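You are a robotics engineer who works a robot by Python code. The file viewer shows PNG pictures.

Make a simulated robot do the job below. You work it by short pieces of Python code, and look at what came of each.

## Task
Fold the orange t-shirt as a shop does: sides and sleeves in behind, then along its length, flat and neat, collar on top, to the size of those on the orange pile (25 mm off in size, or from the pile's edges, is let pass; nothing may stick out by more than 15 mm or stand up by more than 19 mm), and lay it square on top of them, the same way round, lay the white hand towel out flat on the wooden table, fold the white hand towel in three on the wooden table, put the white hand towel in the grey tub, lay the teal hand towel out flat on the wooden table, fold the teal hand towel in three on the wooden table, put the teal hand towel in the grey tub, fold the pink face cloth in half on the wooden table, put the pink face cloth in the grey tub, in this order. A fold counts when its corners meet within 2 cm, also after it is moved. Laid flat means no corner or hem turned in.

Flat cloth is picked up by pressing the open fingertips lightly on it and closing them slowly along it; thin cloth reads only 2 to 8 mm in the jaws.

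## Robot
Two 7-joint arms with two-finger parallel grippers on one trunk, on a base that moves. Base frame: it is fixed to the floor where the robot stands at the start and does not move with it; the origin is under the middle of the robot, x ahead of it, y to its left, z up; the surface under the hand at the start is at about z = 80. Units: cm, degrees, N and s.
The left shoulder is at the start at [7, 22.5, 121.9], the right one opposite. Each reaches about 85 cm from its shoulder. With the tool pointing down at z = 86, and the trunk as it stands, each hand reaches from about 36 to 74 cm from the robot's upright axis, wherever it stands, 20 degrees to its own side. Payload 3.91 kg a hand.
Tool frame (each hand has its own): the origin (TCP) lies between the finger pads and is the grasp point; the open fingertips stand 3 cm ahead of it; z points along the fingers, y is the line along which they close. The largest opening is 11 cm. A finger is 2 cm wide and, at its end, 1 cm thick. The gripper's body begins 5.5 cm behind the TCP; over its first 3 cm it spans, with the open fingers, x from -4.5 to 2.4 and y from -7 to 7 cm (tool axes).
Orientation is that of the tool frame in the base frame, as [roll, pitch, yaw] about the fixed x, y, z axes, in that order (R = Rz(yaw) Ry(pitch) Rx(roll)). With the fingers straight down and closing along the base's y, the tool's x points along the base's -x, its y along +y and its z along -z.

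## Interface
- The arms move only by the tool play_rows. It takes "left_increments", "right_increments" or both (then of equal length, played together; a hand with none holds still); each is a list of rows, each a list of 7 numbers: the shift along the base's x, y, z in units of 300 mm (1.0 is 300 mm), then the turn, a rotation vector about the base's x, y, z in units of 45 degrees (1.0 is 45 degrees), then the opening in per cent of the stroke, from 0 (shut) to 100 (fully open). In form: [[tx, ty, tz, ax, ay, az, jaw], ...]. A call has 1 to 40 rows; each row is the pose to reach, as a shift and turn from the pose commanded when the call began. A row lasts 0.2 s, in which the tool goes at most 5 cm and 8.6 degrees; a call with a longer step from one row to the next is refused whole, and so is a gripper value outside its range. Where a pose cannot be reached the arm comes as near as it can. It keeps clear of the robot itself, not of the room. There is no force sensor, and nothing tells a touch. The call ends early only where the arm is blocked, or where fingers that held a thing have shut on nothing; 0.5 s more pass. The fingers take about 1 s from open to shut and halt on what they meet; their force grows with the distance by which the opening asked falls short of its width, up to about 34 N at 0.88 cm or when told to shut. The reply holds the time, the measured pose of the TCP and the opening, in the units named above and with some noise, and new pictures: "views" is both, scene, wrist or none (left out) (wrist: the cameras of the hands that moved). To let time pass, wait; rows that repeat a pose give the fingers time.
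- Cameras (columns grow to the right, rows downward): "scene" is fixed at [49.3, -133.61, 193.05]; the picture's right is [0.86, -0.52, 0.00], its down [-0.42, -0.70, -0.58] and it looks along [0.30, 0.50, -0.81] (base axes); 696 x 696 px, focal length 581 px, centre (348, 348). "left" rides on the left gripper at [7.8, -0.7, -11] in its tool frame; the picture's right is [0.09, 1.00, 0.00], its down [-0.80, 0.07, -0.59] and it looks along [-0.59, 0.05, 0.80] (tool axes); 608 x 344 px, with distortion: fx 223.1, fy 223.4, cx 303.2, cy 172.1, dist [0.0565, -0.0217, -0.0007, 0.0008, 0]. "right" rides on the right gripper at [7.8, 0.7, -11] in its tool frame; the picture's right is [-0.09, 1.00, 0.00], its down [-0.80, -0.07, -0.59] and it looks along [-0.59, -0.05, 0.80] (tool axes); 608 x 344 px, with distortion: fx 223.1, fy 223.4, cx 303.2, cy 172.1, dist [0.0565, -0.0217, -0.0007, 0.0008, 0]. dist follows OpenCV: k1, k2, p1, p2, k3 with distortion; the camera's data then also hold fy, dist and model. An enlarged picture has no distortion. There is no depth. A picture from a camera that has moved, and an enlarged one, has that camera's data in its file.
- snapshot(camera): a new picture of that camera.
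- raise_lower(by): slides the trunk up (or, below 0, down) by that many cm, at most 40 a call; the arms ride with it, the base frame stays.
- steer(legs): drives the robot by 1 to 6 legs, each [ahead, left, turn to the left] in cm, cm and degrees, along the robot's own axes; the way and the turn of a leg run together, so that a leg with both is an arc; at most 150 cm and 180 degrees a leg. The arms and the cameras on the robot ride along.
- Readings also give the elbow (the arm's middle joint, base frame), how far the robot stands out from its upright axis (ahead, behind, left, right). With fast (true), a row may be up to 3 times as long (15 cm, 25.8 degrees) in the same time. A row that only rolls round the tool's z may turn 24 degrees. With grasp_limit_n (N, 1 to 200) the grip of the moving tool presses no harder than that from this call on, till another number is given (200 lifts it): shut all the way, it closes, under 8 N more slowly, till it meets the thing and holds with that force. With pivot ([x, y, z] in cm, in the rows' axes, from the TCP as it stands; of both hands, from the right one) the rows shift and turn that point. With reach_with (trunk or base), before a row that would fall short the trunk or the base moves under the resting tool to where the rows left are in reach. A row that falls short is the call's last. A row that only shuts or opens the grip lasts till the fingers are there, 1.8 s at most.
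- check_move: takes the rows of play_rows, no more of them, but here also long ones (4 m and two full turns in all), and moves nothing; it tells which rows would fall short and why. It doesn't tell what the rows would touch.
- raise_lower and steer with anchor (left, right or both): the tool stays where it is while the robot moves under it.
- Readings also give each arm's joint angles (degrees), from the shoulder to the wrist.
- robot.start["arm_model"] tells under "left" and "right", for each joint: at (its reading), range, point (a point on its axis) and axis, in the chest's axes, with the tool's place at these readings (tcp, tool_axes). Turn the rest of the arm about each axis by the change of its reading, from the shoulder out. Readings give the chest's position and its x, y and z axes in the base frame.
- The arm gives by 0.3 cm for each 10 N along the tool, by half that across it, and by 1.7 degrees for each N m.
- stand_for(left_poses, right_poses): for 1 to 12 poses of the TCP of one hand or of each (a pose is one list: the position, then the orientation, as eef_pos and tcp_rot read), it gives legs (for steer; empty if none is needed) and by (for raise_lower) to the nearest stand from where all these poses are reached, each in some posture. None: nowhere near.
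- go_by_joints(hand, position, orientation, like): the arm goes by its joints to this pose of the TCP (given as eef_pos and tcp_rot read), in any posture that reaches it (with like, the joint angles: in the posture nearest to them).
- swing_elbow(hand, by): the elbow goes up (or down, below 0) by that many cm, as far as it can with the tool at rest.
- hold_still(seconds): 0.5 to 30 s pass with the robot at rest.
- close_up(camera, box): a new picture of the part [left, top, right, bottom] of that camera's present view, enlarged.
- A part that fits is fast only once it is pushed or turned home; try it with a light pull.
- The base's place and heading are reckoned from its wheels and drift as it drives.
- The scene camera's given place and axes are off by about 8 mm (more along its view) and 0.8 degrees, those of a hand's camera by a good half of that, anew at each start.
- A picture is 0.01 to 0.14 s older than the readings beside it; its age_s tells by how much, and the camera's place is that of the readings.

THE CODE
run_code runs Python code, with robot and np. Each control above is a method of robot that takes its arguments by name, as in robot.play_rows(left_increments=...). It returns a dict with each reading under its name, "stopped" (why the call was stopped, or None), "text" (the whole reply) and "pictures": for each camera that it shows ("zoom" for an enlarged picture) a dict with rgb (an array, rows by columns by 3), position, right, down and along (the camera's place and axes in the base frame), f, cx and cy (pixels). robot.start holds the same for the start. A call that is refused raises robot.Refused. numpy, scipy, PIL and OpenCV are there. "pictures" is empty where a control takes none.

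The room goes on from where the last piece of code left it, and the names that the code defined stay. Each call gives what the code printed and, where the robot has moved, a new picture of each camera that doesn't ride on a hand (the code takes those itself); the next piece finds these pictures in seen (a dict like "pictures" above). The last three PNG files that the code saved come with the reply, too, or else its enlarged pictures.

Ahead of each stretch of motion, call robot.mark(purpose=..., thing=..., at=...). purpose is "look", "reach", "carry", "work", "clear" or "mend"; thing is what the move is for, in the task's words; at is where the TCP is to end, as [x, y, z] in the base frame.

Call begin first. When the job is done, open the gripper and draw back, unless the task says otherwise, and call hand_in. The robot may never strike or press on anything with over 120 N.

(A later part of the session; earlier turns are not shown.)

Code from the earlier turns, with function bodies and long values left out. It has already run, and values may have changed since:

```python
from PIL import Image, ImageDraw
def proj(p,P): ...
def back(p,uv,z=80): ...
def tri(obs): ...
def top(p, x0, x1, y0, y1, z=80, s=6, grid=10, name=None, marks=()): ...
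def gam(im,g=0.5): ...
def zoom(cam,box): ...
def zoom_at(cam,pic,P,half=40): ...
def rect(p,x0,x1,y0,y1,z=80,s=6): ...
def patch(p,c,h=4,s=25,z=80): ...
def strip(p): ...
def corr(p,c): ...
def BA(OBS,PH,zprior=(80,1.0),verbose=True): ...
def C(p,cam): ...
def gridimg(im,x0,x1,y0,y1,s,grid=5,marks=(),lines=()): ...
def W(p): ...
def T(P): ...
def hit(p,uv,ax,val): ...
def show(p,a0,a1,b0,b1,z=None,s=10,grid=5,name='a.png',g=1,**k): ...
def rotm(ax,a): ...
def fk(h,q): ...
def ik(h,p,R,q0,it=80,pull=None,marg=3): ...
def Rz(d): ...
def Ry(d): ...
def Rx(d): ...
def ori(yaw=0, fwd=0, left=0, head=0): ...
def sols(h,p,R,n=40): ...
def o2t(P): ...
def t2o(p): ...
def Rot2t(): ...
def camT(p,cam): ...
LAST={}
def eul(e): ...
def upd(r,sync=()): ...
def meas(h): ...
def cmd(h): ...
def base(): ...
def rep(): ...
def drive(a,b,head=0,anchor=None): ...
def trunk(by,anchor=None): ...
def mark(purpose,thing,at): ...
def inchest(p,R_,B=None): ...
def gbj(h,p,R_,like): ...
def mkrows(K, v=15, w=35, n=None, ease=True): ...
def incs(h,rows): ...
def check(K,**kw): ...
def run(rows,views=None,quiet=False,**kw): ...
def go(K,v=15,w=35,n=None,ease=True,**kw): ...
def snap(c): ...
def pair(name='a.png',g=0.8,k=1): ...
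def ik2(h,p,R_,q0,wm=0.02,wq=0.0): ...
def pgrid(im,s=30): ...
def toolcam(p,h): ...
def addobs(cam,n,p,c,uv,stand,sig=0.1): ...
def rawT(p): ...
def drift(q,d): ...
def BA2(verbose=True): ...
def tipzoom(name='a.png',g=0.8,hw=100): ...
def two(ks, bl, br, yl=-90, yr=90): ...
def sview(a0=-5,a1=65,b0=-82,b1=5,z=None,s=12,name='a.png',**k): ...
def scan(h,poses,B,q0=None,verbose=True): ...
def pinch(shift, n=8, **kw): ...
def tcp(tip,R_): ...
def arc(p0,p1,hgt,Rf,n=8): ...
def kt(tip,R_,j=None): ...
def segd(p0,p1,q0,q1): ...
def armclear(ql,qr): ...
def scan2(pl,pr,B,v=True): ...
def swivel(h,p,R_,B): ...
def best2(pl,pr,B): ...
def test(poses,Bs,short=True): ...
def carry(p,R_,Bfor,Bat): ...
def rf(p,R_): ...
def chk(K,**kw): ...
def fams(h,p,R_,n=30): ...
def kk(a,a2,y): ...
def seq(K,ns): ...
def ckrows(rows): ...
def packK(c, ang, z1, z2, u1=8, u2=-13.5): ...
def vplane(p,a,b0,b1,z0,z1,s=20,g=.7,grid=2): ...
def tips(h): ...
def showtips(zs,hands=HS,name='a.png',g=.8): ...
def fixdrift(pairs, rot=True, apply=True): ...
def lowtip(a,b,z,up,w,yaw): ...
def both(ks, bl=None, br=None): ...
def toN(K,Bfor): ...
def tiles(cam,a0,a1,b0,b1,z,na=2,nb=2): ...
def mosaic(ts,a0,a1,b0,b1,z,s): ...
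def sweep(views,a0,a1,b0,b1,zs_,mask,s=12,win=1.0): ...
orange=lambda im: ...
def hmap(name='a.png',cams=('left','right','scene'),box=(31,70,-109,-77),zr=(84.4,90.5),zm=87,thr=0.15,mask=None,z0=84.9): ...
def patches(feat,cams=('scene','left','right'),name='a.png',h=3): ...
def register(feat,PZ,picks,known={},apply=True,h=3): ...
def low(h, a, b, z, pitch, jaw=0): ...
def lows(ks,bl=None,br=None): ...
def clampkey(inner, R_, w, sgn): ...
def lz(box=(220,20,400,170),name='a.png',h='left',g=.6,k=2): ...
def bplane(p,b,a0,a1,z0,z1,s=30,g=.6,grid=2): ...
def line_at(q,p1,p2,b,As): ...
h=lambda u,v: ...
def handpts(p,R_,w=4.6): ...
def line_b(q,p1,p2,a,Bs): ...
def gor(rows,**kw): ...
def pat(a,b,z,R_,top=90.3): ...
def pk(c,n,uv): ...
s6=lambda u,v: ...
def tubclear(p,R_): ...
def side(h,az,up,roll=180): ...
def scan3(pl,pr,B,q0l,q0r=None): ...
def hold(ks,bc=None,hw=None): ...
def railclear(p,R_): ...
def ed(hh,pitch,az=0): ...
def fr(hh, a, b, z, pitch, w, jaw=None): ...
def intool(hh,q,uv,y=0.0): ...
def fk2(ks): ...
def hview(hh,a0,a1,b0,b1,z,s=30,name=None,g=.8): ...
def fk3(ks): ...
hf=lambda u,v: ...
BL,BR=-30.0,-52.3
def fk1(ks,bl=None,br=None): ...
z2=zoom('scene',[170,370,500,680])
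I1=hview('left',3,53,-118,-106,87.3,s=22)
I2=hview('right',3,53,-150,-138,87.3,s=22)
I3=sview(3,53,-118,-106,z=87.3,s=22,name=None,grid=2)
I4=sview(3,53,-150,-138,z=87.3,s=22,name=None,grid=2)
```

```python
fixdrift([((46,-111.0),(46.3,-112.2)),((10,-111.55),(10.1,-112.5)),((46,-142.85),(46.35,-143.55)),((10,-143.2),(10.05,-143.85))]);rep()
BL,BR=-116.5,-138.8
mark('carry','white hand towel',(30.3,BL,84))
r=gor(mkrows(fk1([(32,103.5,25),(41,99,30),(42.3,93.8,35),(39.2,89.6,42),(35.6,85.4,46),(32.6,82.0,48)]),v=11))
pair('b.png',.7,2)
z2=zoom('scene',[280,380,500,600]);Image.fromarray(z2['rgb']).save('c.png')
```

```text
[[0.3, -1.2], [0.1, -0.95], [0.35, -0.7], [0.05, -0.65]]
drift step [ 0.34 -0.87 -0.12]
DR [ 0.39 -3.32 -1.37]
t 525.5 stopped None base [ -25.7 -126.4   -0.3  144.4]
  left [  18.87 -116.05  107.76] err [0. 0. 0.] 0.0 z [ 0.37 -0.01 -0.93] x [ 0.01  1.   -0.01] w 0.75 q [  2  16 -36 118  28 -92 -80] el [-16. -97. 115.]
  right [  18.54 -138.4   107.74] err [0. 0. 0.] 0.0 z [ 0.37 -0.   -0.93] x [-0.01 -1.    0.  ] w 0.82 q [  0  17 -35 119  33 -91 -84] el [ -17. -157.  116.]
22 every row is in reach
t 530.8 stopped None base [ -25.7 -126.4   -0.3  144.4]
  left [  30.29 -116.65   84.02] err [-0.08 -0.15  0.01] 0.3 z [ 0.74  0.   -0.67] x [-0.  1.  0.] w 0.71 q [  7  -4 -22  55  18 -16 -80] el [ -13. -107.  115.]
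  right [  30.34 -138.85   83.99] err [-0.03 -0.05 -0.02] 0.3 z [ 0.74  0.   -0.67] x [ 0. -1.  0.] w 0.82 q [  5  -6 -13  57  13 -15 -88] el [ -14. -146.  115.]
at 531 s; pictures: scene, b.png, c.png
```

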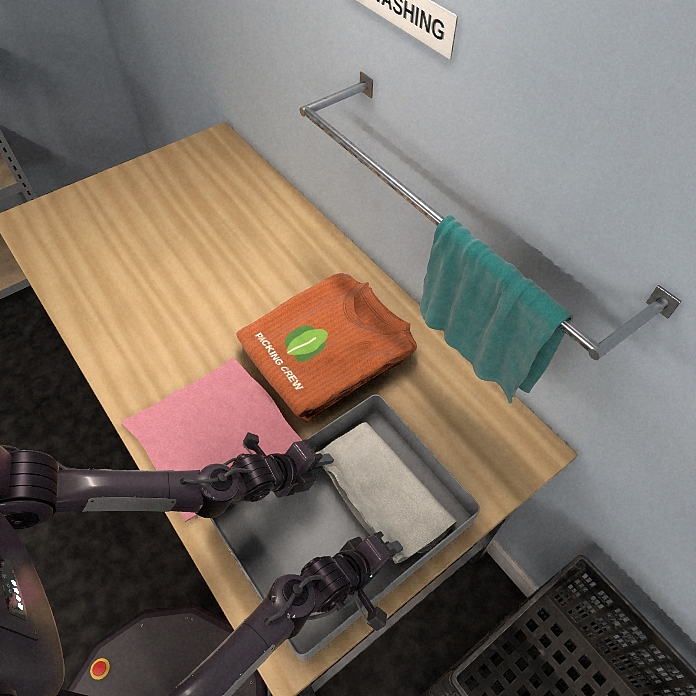

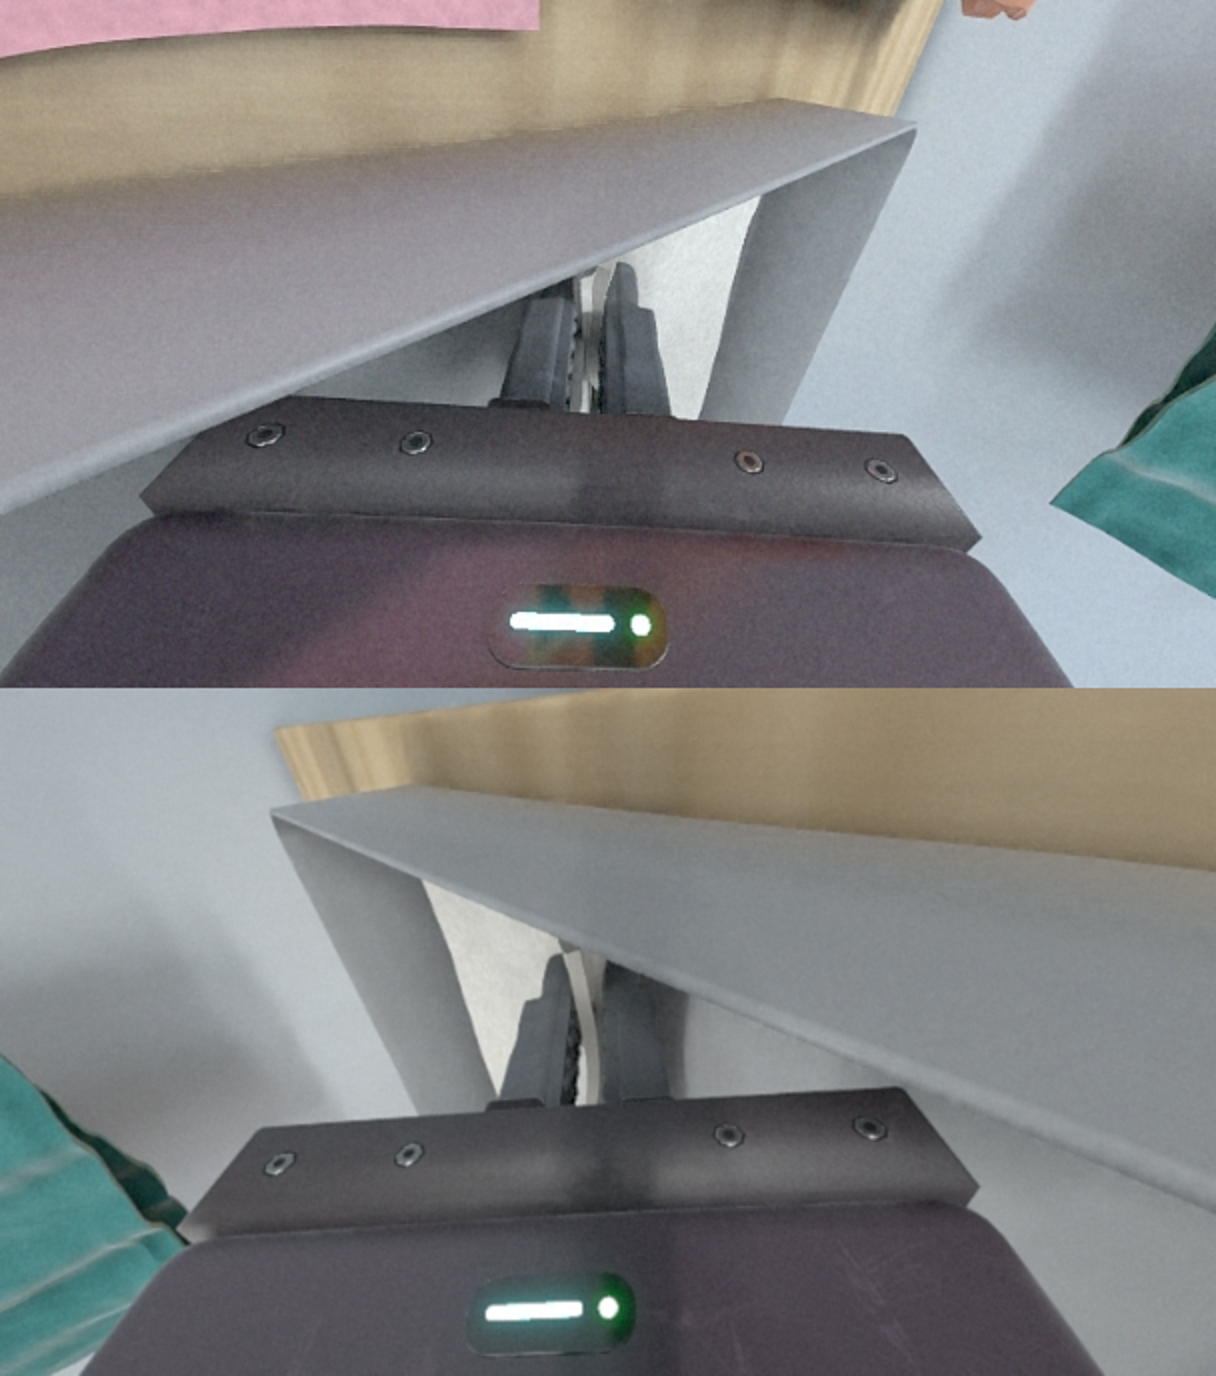

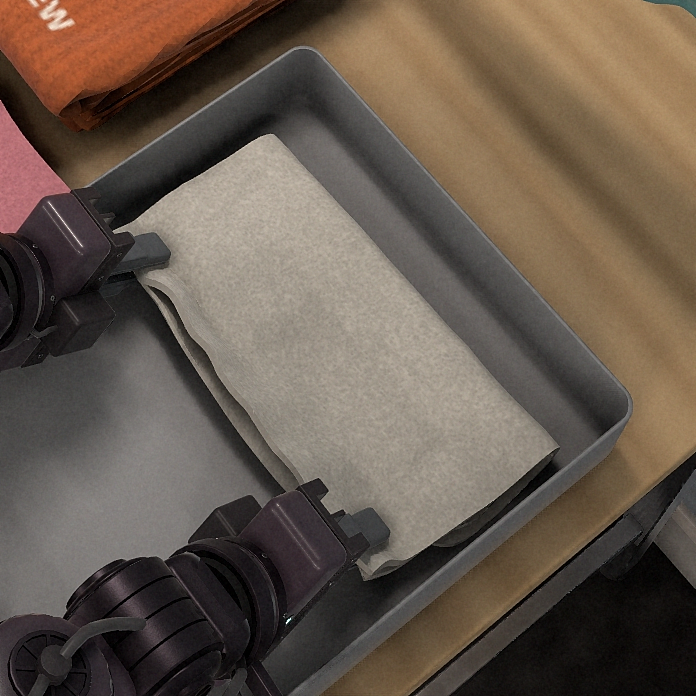

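```python
sview(5,52,-148,-108,z=81.8,s=22,name='a.png',grid=2,g=.8)
```

```text
at 531 s; pictures: a.png
```

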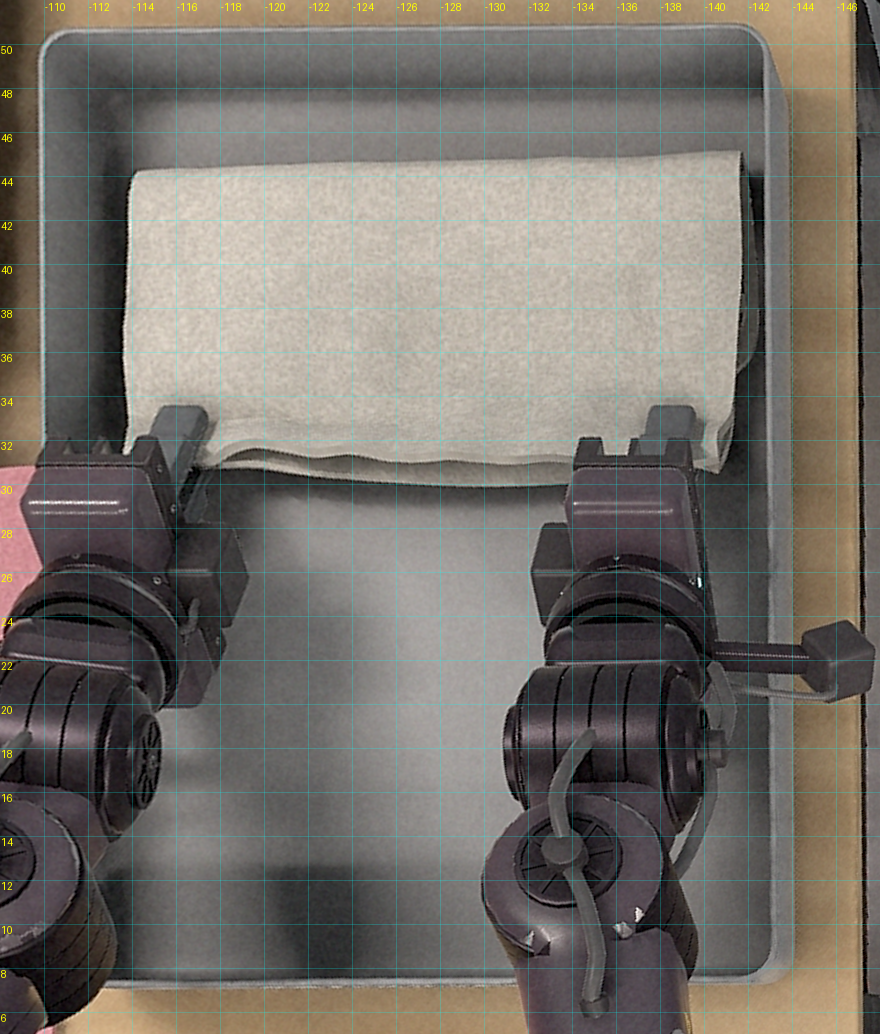

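```python
def rr(hh,a,b,z,pitch,w):
    # inner tip edge of the rear (lower) finger at (a,b,z)
    R_=ed(hh,pitch);n=np.array([np.cos(np.radians(pitch)),0,np.sin(np.radians(pitch))])
    return kt(np.array([a,b,z])+n*w/2,R_,w/11*100)
mark('clear','white hand towel',(24,BL,100))
K={hh:[rr(hh,32.3,b,81.6,48,2.8),rr(hh,32.1,b,81.5,47,3.0),rr(hh,27.3,b,81.6,42,3.0)] for hh,b in(('left',BL),('right',BR))}
r=gor(seq(K,[3,1,5]),quiet=True)
r=gor(mkrows({hh:[rr(hh,25.8,b,86,42,3.2),rr(hh,27,b,98,48,3.6)] for hh,b in(('left',BL),('right',BR))},v=14))
sview(5,52,-148,-108,z=81.8,s=22,name='a.png',grid=2,g=.8)
pair('b.png',.7,2)
```

```text
9 every row is in reach
8 every row is in reach
t 535.7 stopped None base [ -25.7 -126.4   -0.3  144.5]
  left [  25.85 -116.59  101.43] err [-0.13 -0.09  0.08] 0.3 z [ 0.74 -0.   -0.67] x [0. 1. 0.] w 3.64 q [ -8   2 -27 102  30 -44 -94] el [ -21. -104.  114.]
  right [  25.95 -138.87  101.43] err [-0.03 -0.07  0.08] 0.2 z [ 0.74  0.   -0.67] x [ 0. -1. -0.] w 3.64 q [-12  -3 -19 103  24 -42 -99] el [ -23. -147.  115.]
at 536 s; pictures: scene, a.png, b.png
```

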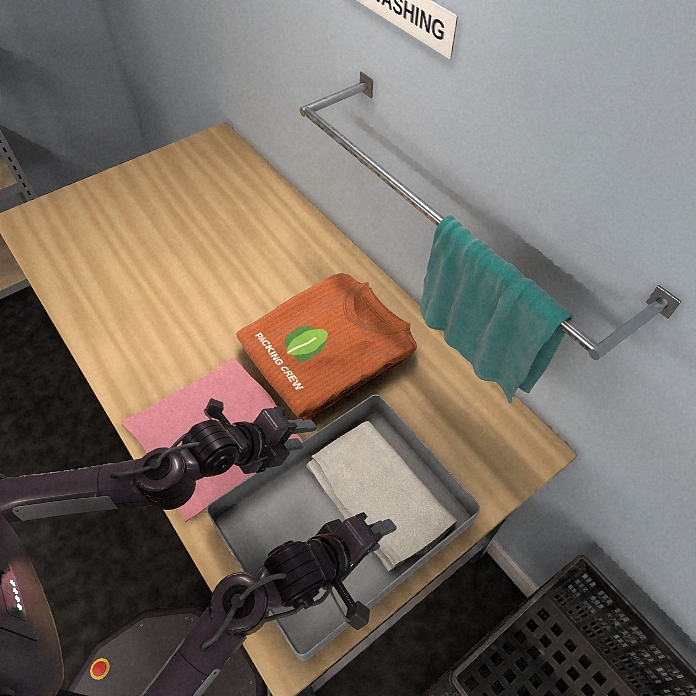

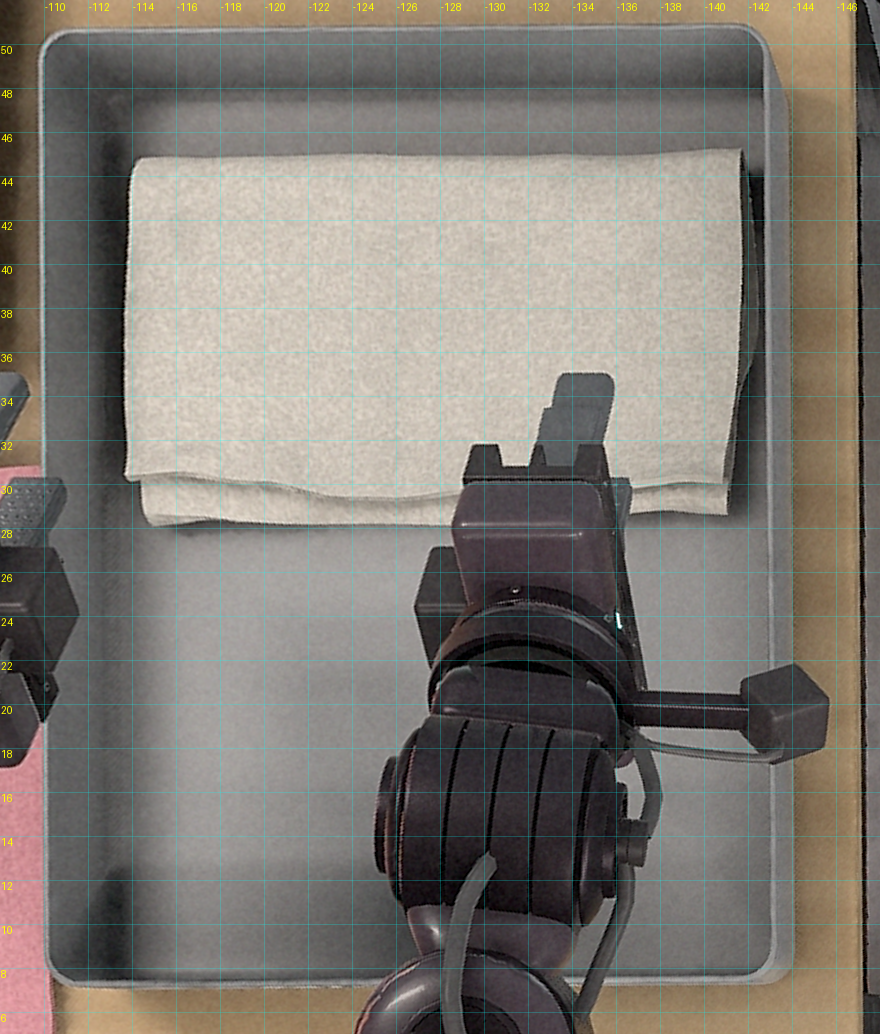

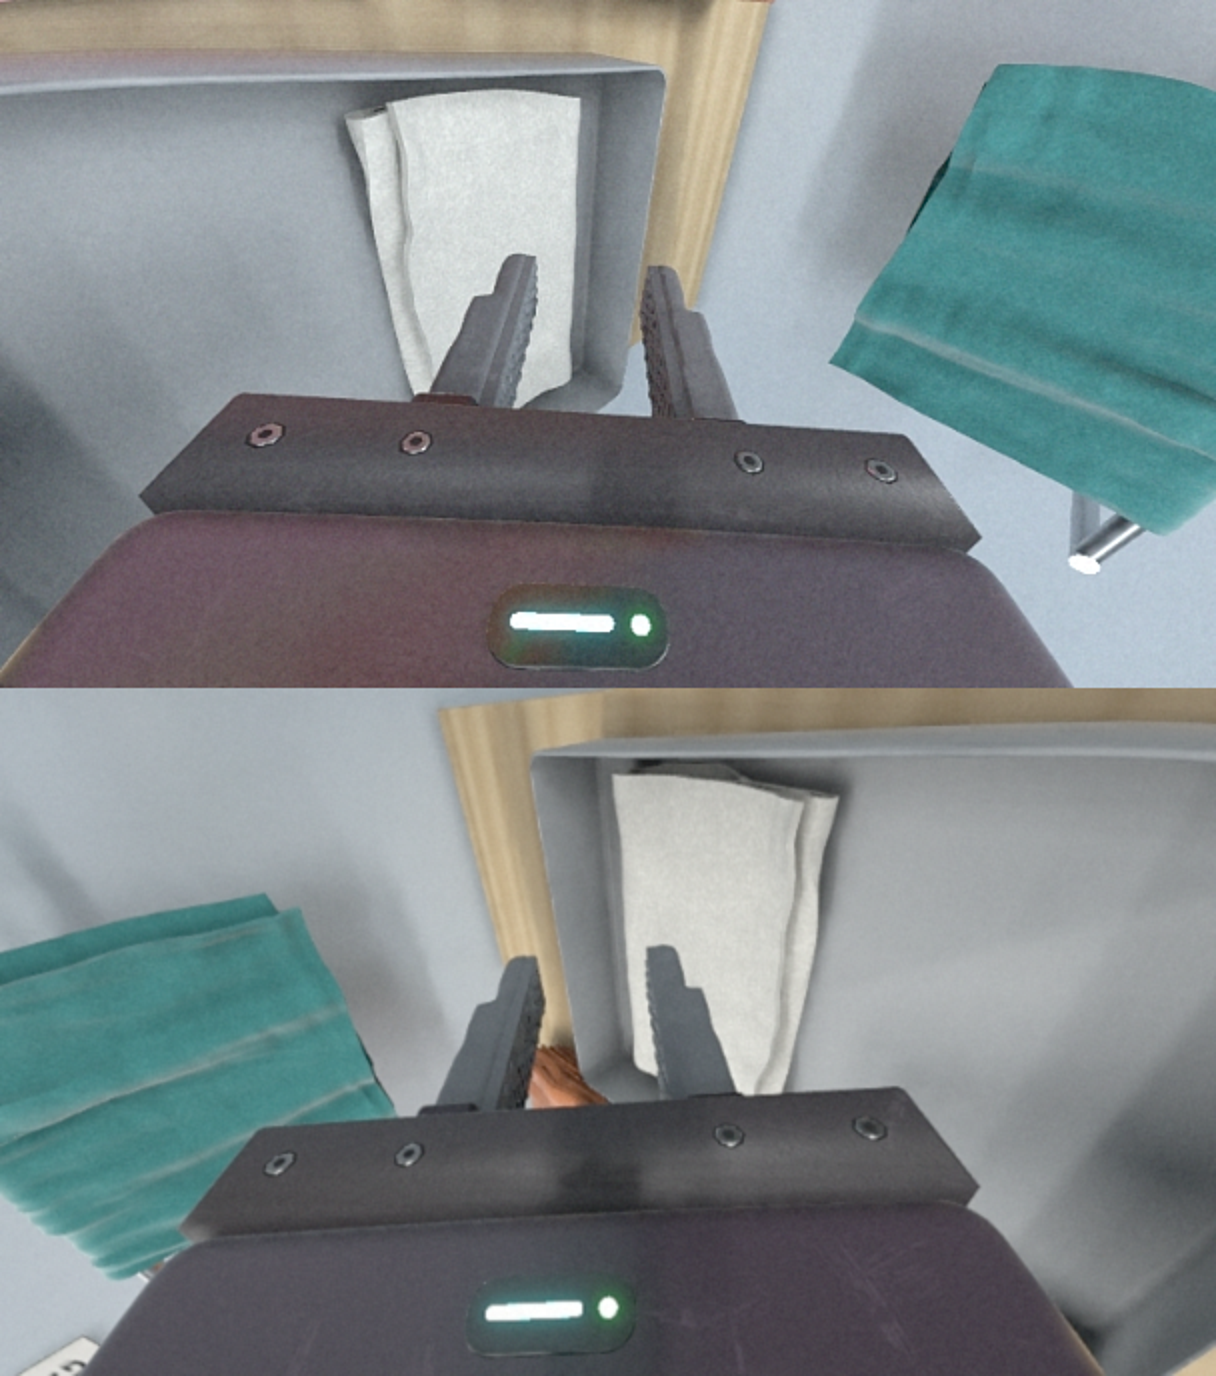

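```python
rep()
ql=lz((160,30,240,80),'l.png','left',k=2);qr=lz((355,35,435,85),'r.png','right',k=2)
Image.fromarray(np.vstack([np.array(Image.open('l.png')),np.array(Image.open('r.png'))])).save('a.png')
z3=zoom('scene',[290,430,348,488]);q3=camT(z3,'scene');z2=zoom('scene',[368,530,426,588]);q2=camT(z2,'scene')
Image.fromarray(np.hstack([gam(z3['rgb'],.8),gam(z2['rgb'],.8)])).save('b.png');print(Image.open('l.png').size)
```

```text
t 535.7 stopped None base [ -25.7 -126.4   -0.3  144.5]
  left [  25.85 -116.59  101.43] err [-0.13 -0.09  0.08] 0.3 z [ 0.74 -0.   -0.67] x [0. 1. 0.] w 3.64 q [ -8   2 -27 102  30 -44 -94] el [ -21. -104.  114.]
  right [  25.95 -138.87  101.43] err [-0.03 -0.07  0.08] 0.2 z [ 0.74  0.   -0.67] x [ 0. -1. -0.] w 3.64 q [-12  -3 -19 103  24 -42 -99] el [ -23. -147.  115.]
(1216, 692)
at 536 s; pictures: r.png, a.png, b.png
```

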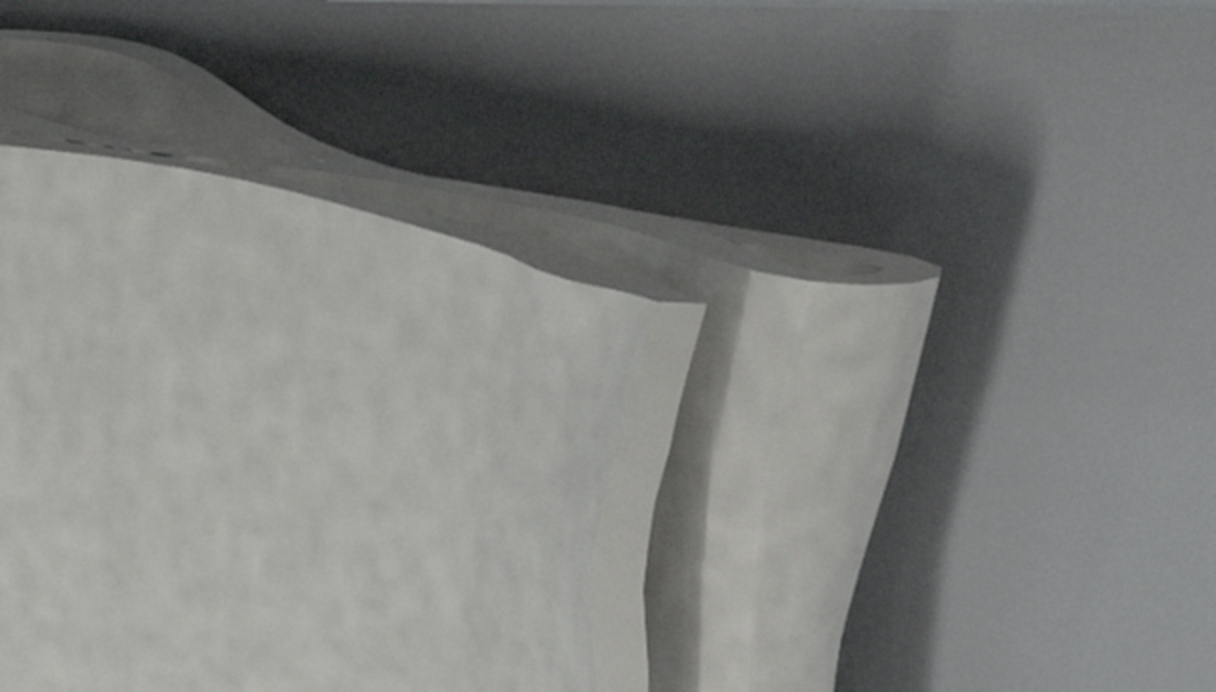

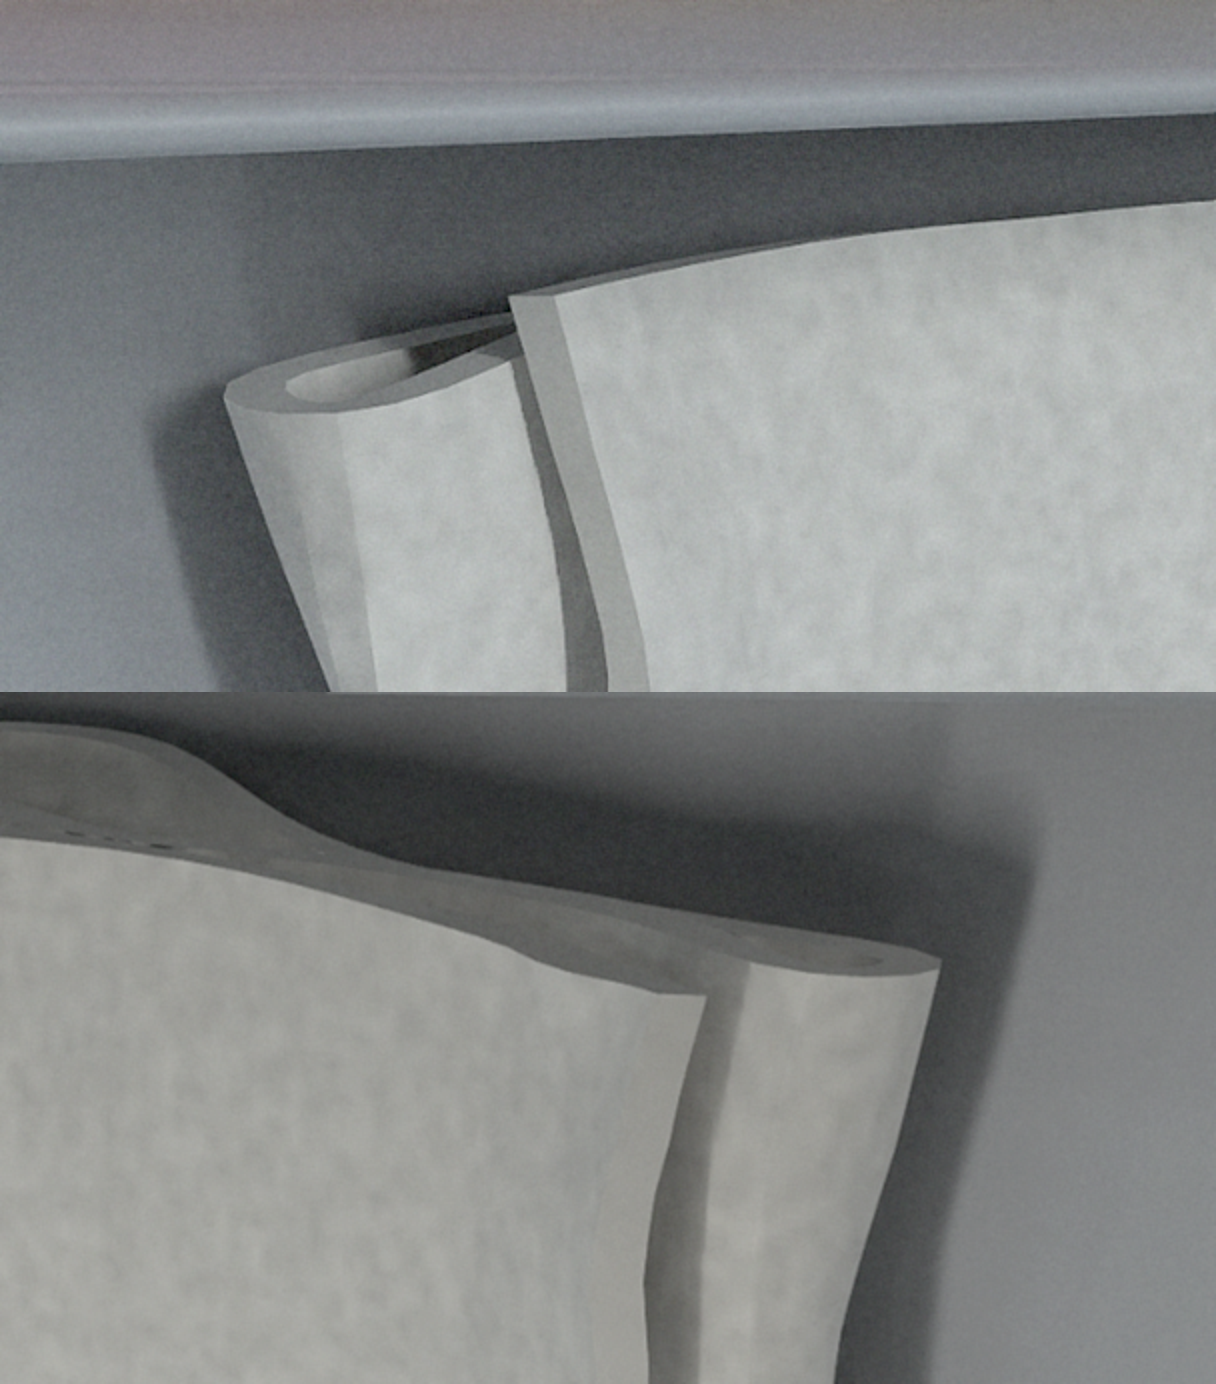

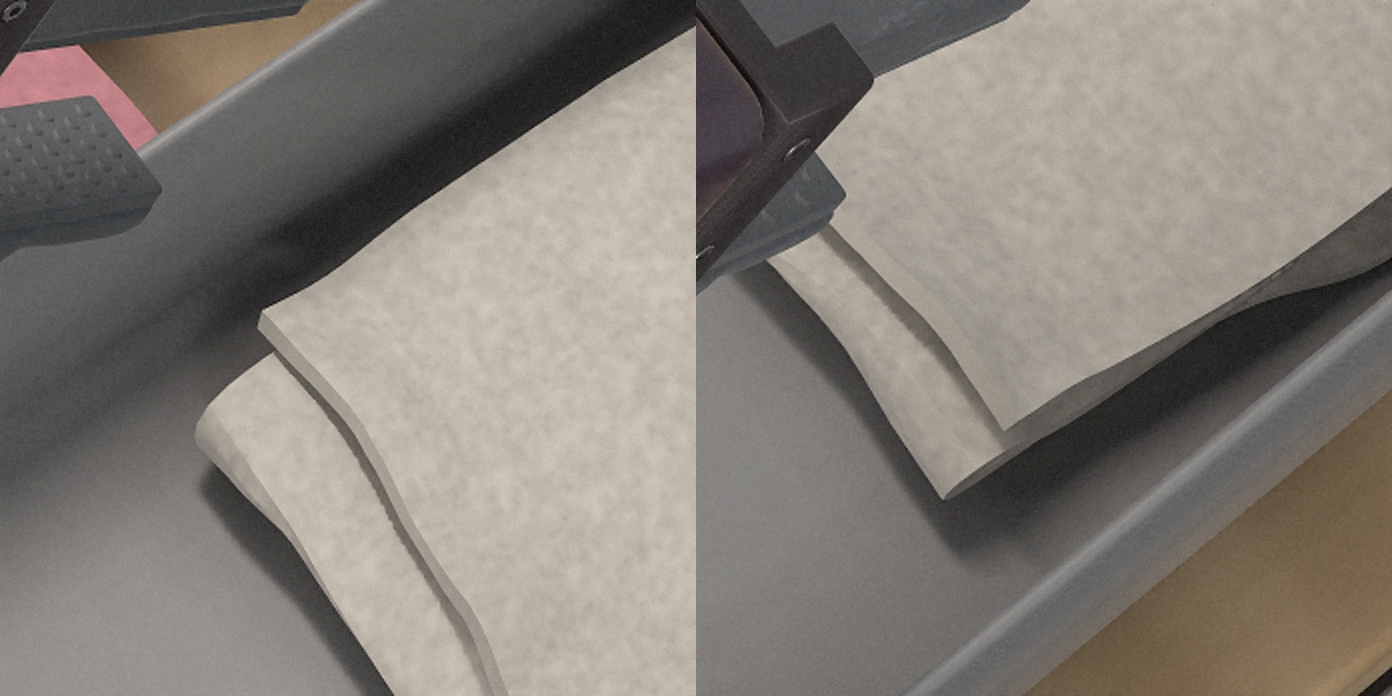

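```python
cl=tri([(q3,(261,318)),(ql,hf(532,296))]);nl=tri([(q3,(206,432)),(ql,hf(262,398))])
cr=tri([(q2,(312,426)),(qr,hf(682,302))]);nr=tri([(q2,(258,492)),(qr,hf(912,268))])
for n,x in(('cl',cl),('nl',nl),('cr',cr),('nr',nr)):print(n,x[0].round(2),x[1])
print((cl[0]-nl[0]).round(2),np.linalg.norm(cl[0]-nl[0]),(cr[0]-nr[0]).round(2),np.linalg.norm(cr[0]-nr[0]))
z4=zoom('scene',[380,490,470,580]);Image.fromarray(gam(z4['rgb'],.55)).resize((1100,1100),Image.BICUBIC).save('a.png')
lz((295,25,425,85),'b.png','right',g=.45,k=2);lz((165,30,305,90),'c.png','left',g=.5,k=2)
```

```text
cl [  30.22 -114.04   82.55] [0.1, 0.1]
nl [  28.5  -114.8    81.53] [0.11, 0.11]
cr [  29.75 -141.24   83.51] [0.14, 0.14]
nr [  28.82 -141.25   81.89] [0.15, 0.15]
[1.72 0.77 1.02] 2.1445761960128795 [0.93 0.01 1.62] 1.8720095562885952
at 536 s; pictures: a.png, b.png, c.png
```

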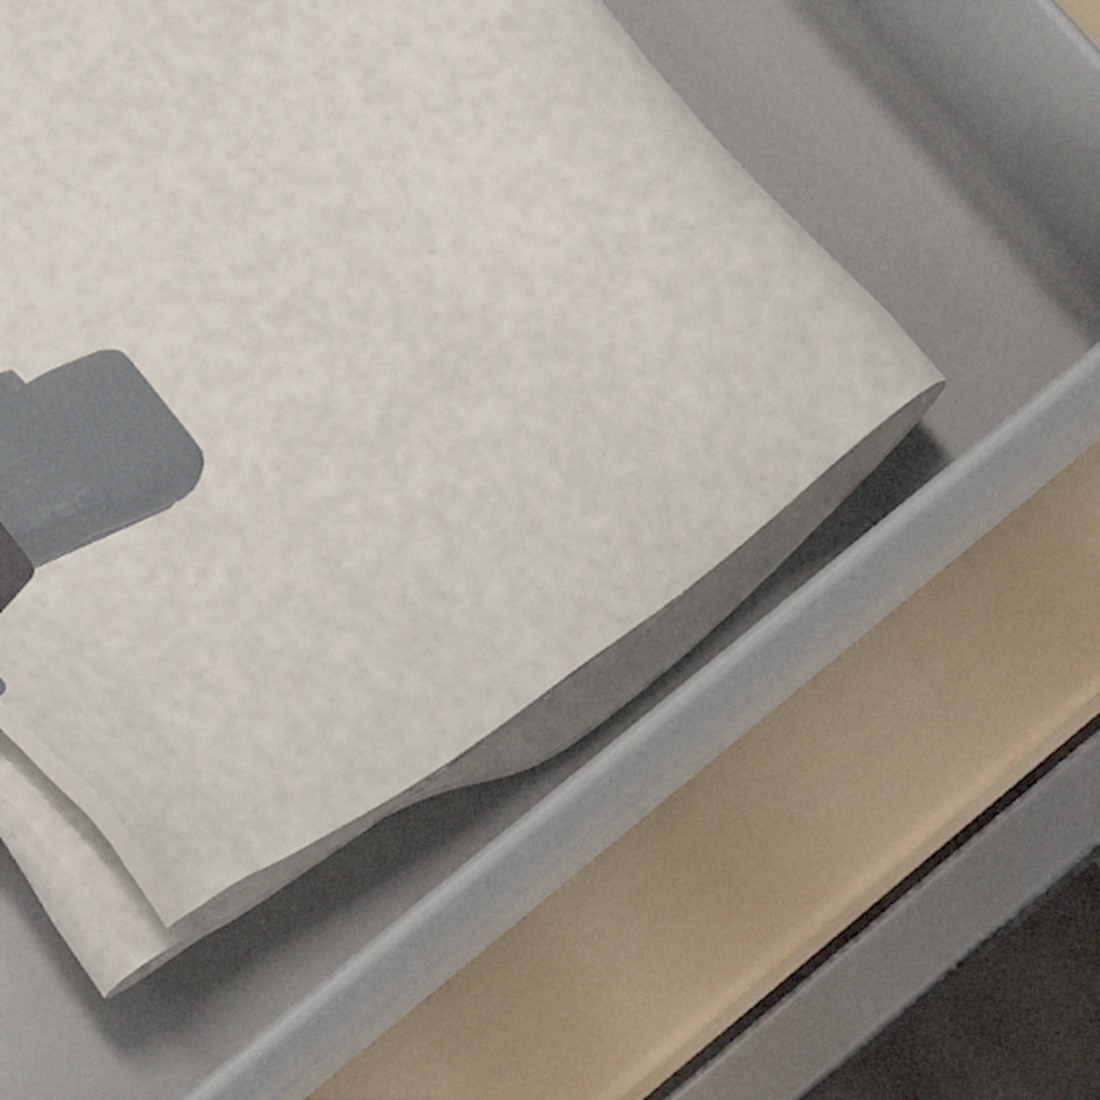

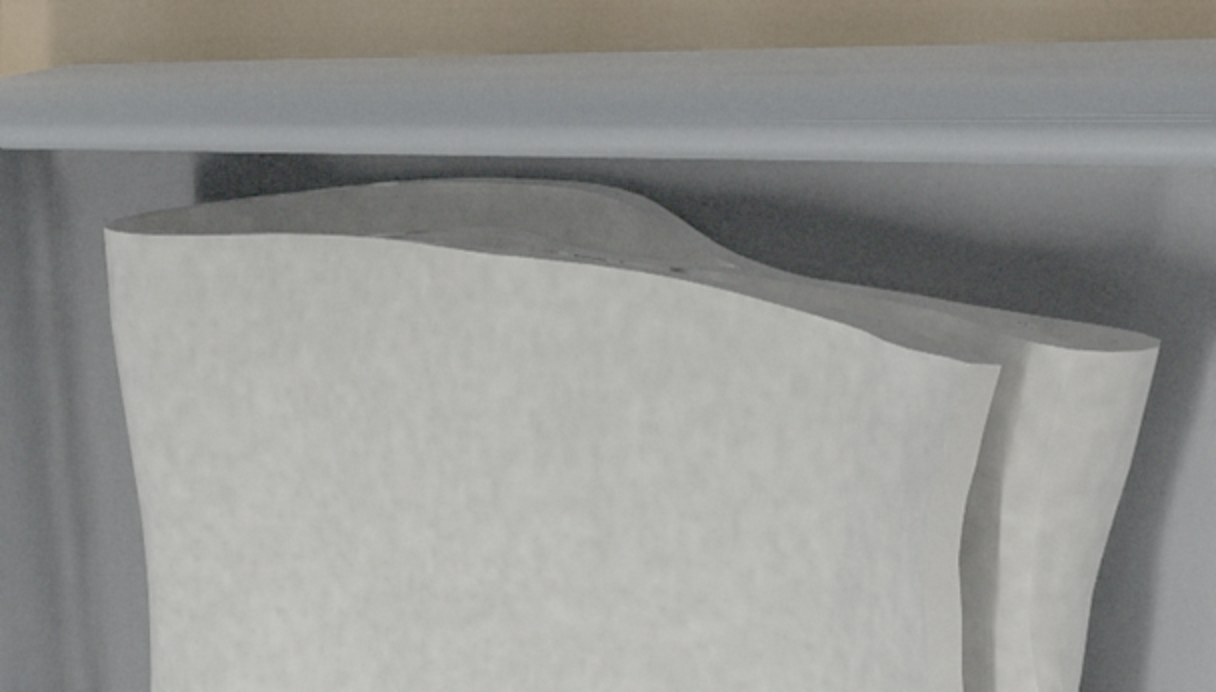

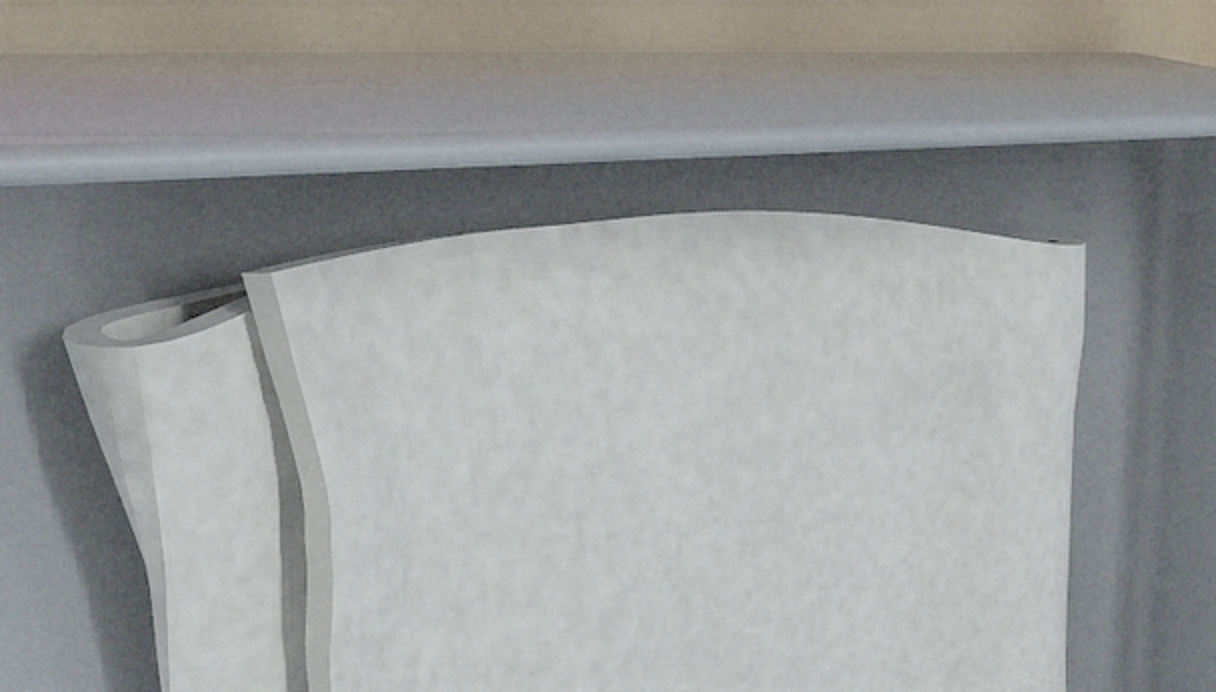

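```python
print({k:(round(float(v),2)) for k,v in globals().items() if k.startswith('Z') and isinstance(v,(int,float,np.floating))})
# height of the shirt pile near the tub: near-right corner seen by scene and left camera
z5=zoom('scene',[280,370,350,440]);q5=camT(z5,'scene')
I=Image.fromarray(gam(z5['rgb'],.8));D=ImageDraw.Draw(I)
for zz in(84,86,88,90,92):
    u,v=proj(q5,(32.2,-107.7,zz));D.ellipse([u-3,v-3,u+3,v+3],outline=(0,255,255));D.text((u+5,v),str(zz),fill=(0,255,255))
I.save('a.png')
def fr2(hh,a,b,z,pitch,w,jaw=None,tilt=0):
    s=1 if hh=='left' else -1
    R_=Rx(s*tilt)@ed(hh,pitch);n=s*R_[:,1]
    return kt(np.array([a,b,z])-n*w/2,R_,w/11*100 if jaw is None else jaw)
k=fr2('left',33.1,-116.1,81.35,-8,3.6,tilt=5);P=handpts(k[0],k[1]);print(k[1][:,2].round(2),k[1][:,1].round(2),P[-4:].round(1).tolist(),P[:12].round(1)[[0,4,6,10]].tolist())
B=base()
scan3([fr2('left',33.1,-116.1,z,-8,3.6,tilt=5)[:2] for z in(88,81.35)]+[kt((31.5,-116.5,83),ed('left',40))[:2]],[kt((30.6,-139.6,z),ed('right',15))[:2] for z in(88,81.4,81.4)],B,LAST['left_joint angles'],LAST['right_joint angles'])
```

```text
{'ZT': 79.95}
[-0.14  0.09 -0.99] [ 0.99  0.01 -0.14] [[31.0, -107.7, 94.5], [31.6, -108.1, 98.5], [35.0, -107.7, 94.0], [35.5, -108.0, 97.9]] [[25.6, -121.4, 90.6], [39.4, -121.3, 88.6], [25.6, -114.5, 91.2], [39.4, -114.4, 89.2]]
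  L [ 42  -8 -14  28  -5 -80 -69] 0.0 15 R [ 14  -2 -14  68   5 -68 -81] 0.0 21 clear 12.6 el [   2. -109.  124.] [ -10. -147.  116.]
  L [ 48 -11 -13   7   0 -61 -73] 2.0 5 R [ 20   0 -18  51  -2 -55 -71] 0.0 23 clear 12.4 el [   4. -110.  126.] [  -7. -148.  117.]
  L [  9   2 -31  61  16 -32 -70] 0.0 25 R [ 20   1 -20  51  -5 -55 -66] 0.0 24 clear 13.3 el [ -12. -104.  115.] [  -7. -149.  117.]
at 536 s; pictures: a.png
```

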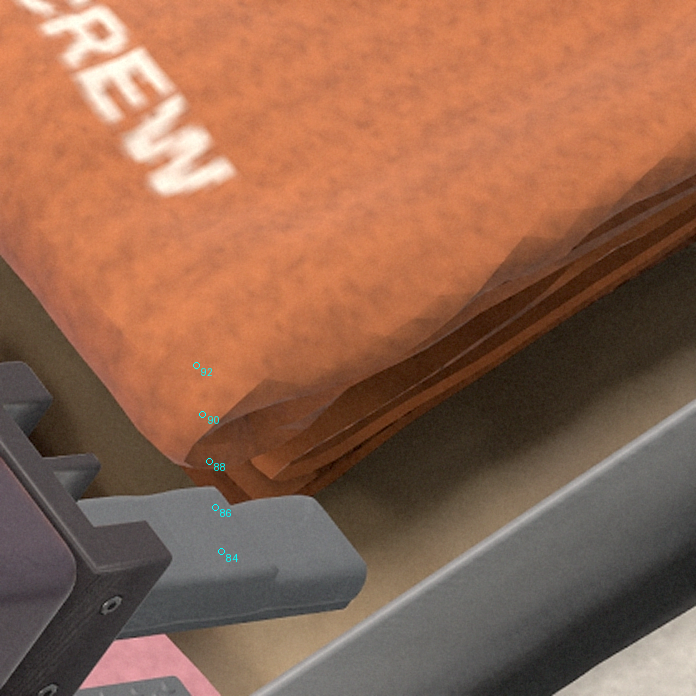

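```python
mark('mend','white hand towel',fr2('left',33.1,-116.1,81.35,-8,3.6,tilt=5)[0])
trunk(-7.5)
K={'left':[fr2('left',32.6,-116.4,89.5,12,3.6,tilt=3),fr2('left',33.1,-116.1,85,-8,3.6,tilt=5),fr2('left',33.1,-116.1,81.4,-8,3.6,tilt=5)],
   'right':[fr2('right',30.8,-139.2,89.5,15,3.6),fr2('right',30.4,-139.6,85,0,3.6),fr2('right',30.0,-139.6,81.5,0,3.6)]}
r=gor(mkrows(K,v=8))
ql=lz((245,70,385,170),'a.png','left',g=.5,k=2);qr=lz((230,70,370,170),'b.png','right',g=.5,k=2)
z3=zoom('scene',[285,425,355,495]);Image.fromarray(gam(z3['rgb'],.7)).save('c.png')
```

```text
t 537.2 stopped None base [ -25.7 -126.4   -0.3  137. ]
  left [  25.85 -116.59   93.97] err [0. 0. 0.] 0.0 z [ 0.74 -0.   -0.67] x [0. 1. 0.] w 3.64 q [ -8   2 -27 102  30 -44 -94] el [ -21. -104.  107.]
  right [  25.97 -138.83   93.94] err [0. 0. 0.] 0.0 z [ 0.74  0.   -0.67] x [ 0.01 -1.    0.  ] w 3.64 q [ -12   -3  -18  103   23  -42 -100] el [ -23. -147.  107.]
13 every row is in reach
t 540.9 stopped None base [ -25.7 -126.4   -0.3  137. ]
  left [  31.8  -116.6    84.67] err [ 0.06 -0.22  0.06] 0.6 z [-0.13  0.09 -0.99] x [0.   1.   0.09] w 3.6 q [ 39 -12 -14  33  22 -82 -94] el [   1. -111.  116.]
  right [  28.13 -139.63   84.55] err [-0.07 -0.03  0.05] 0.1 z [ 0. -0. -1.] x [ 0. -1.  0.] w 3.64 q [  20   -8  -12   63   26  -83 -103] el [  -7. -145.  110.]
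at 541 s; pictures: scene, a.png, b.png, c.png
```

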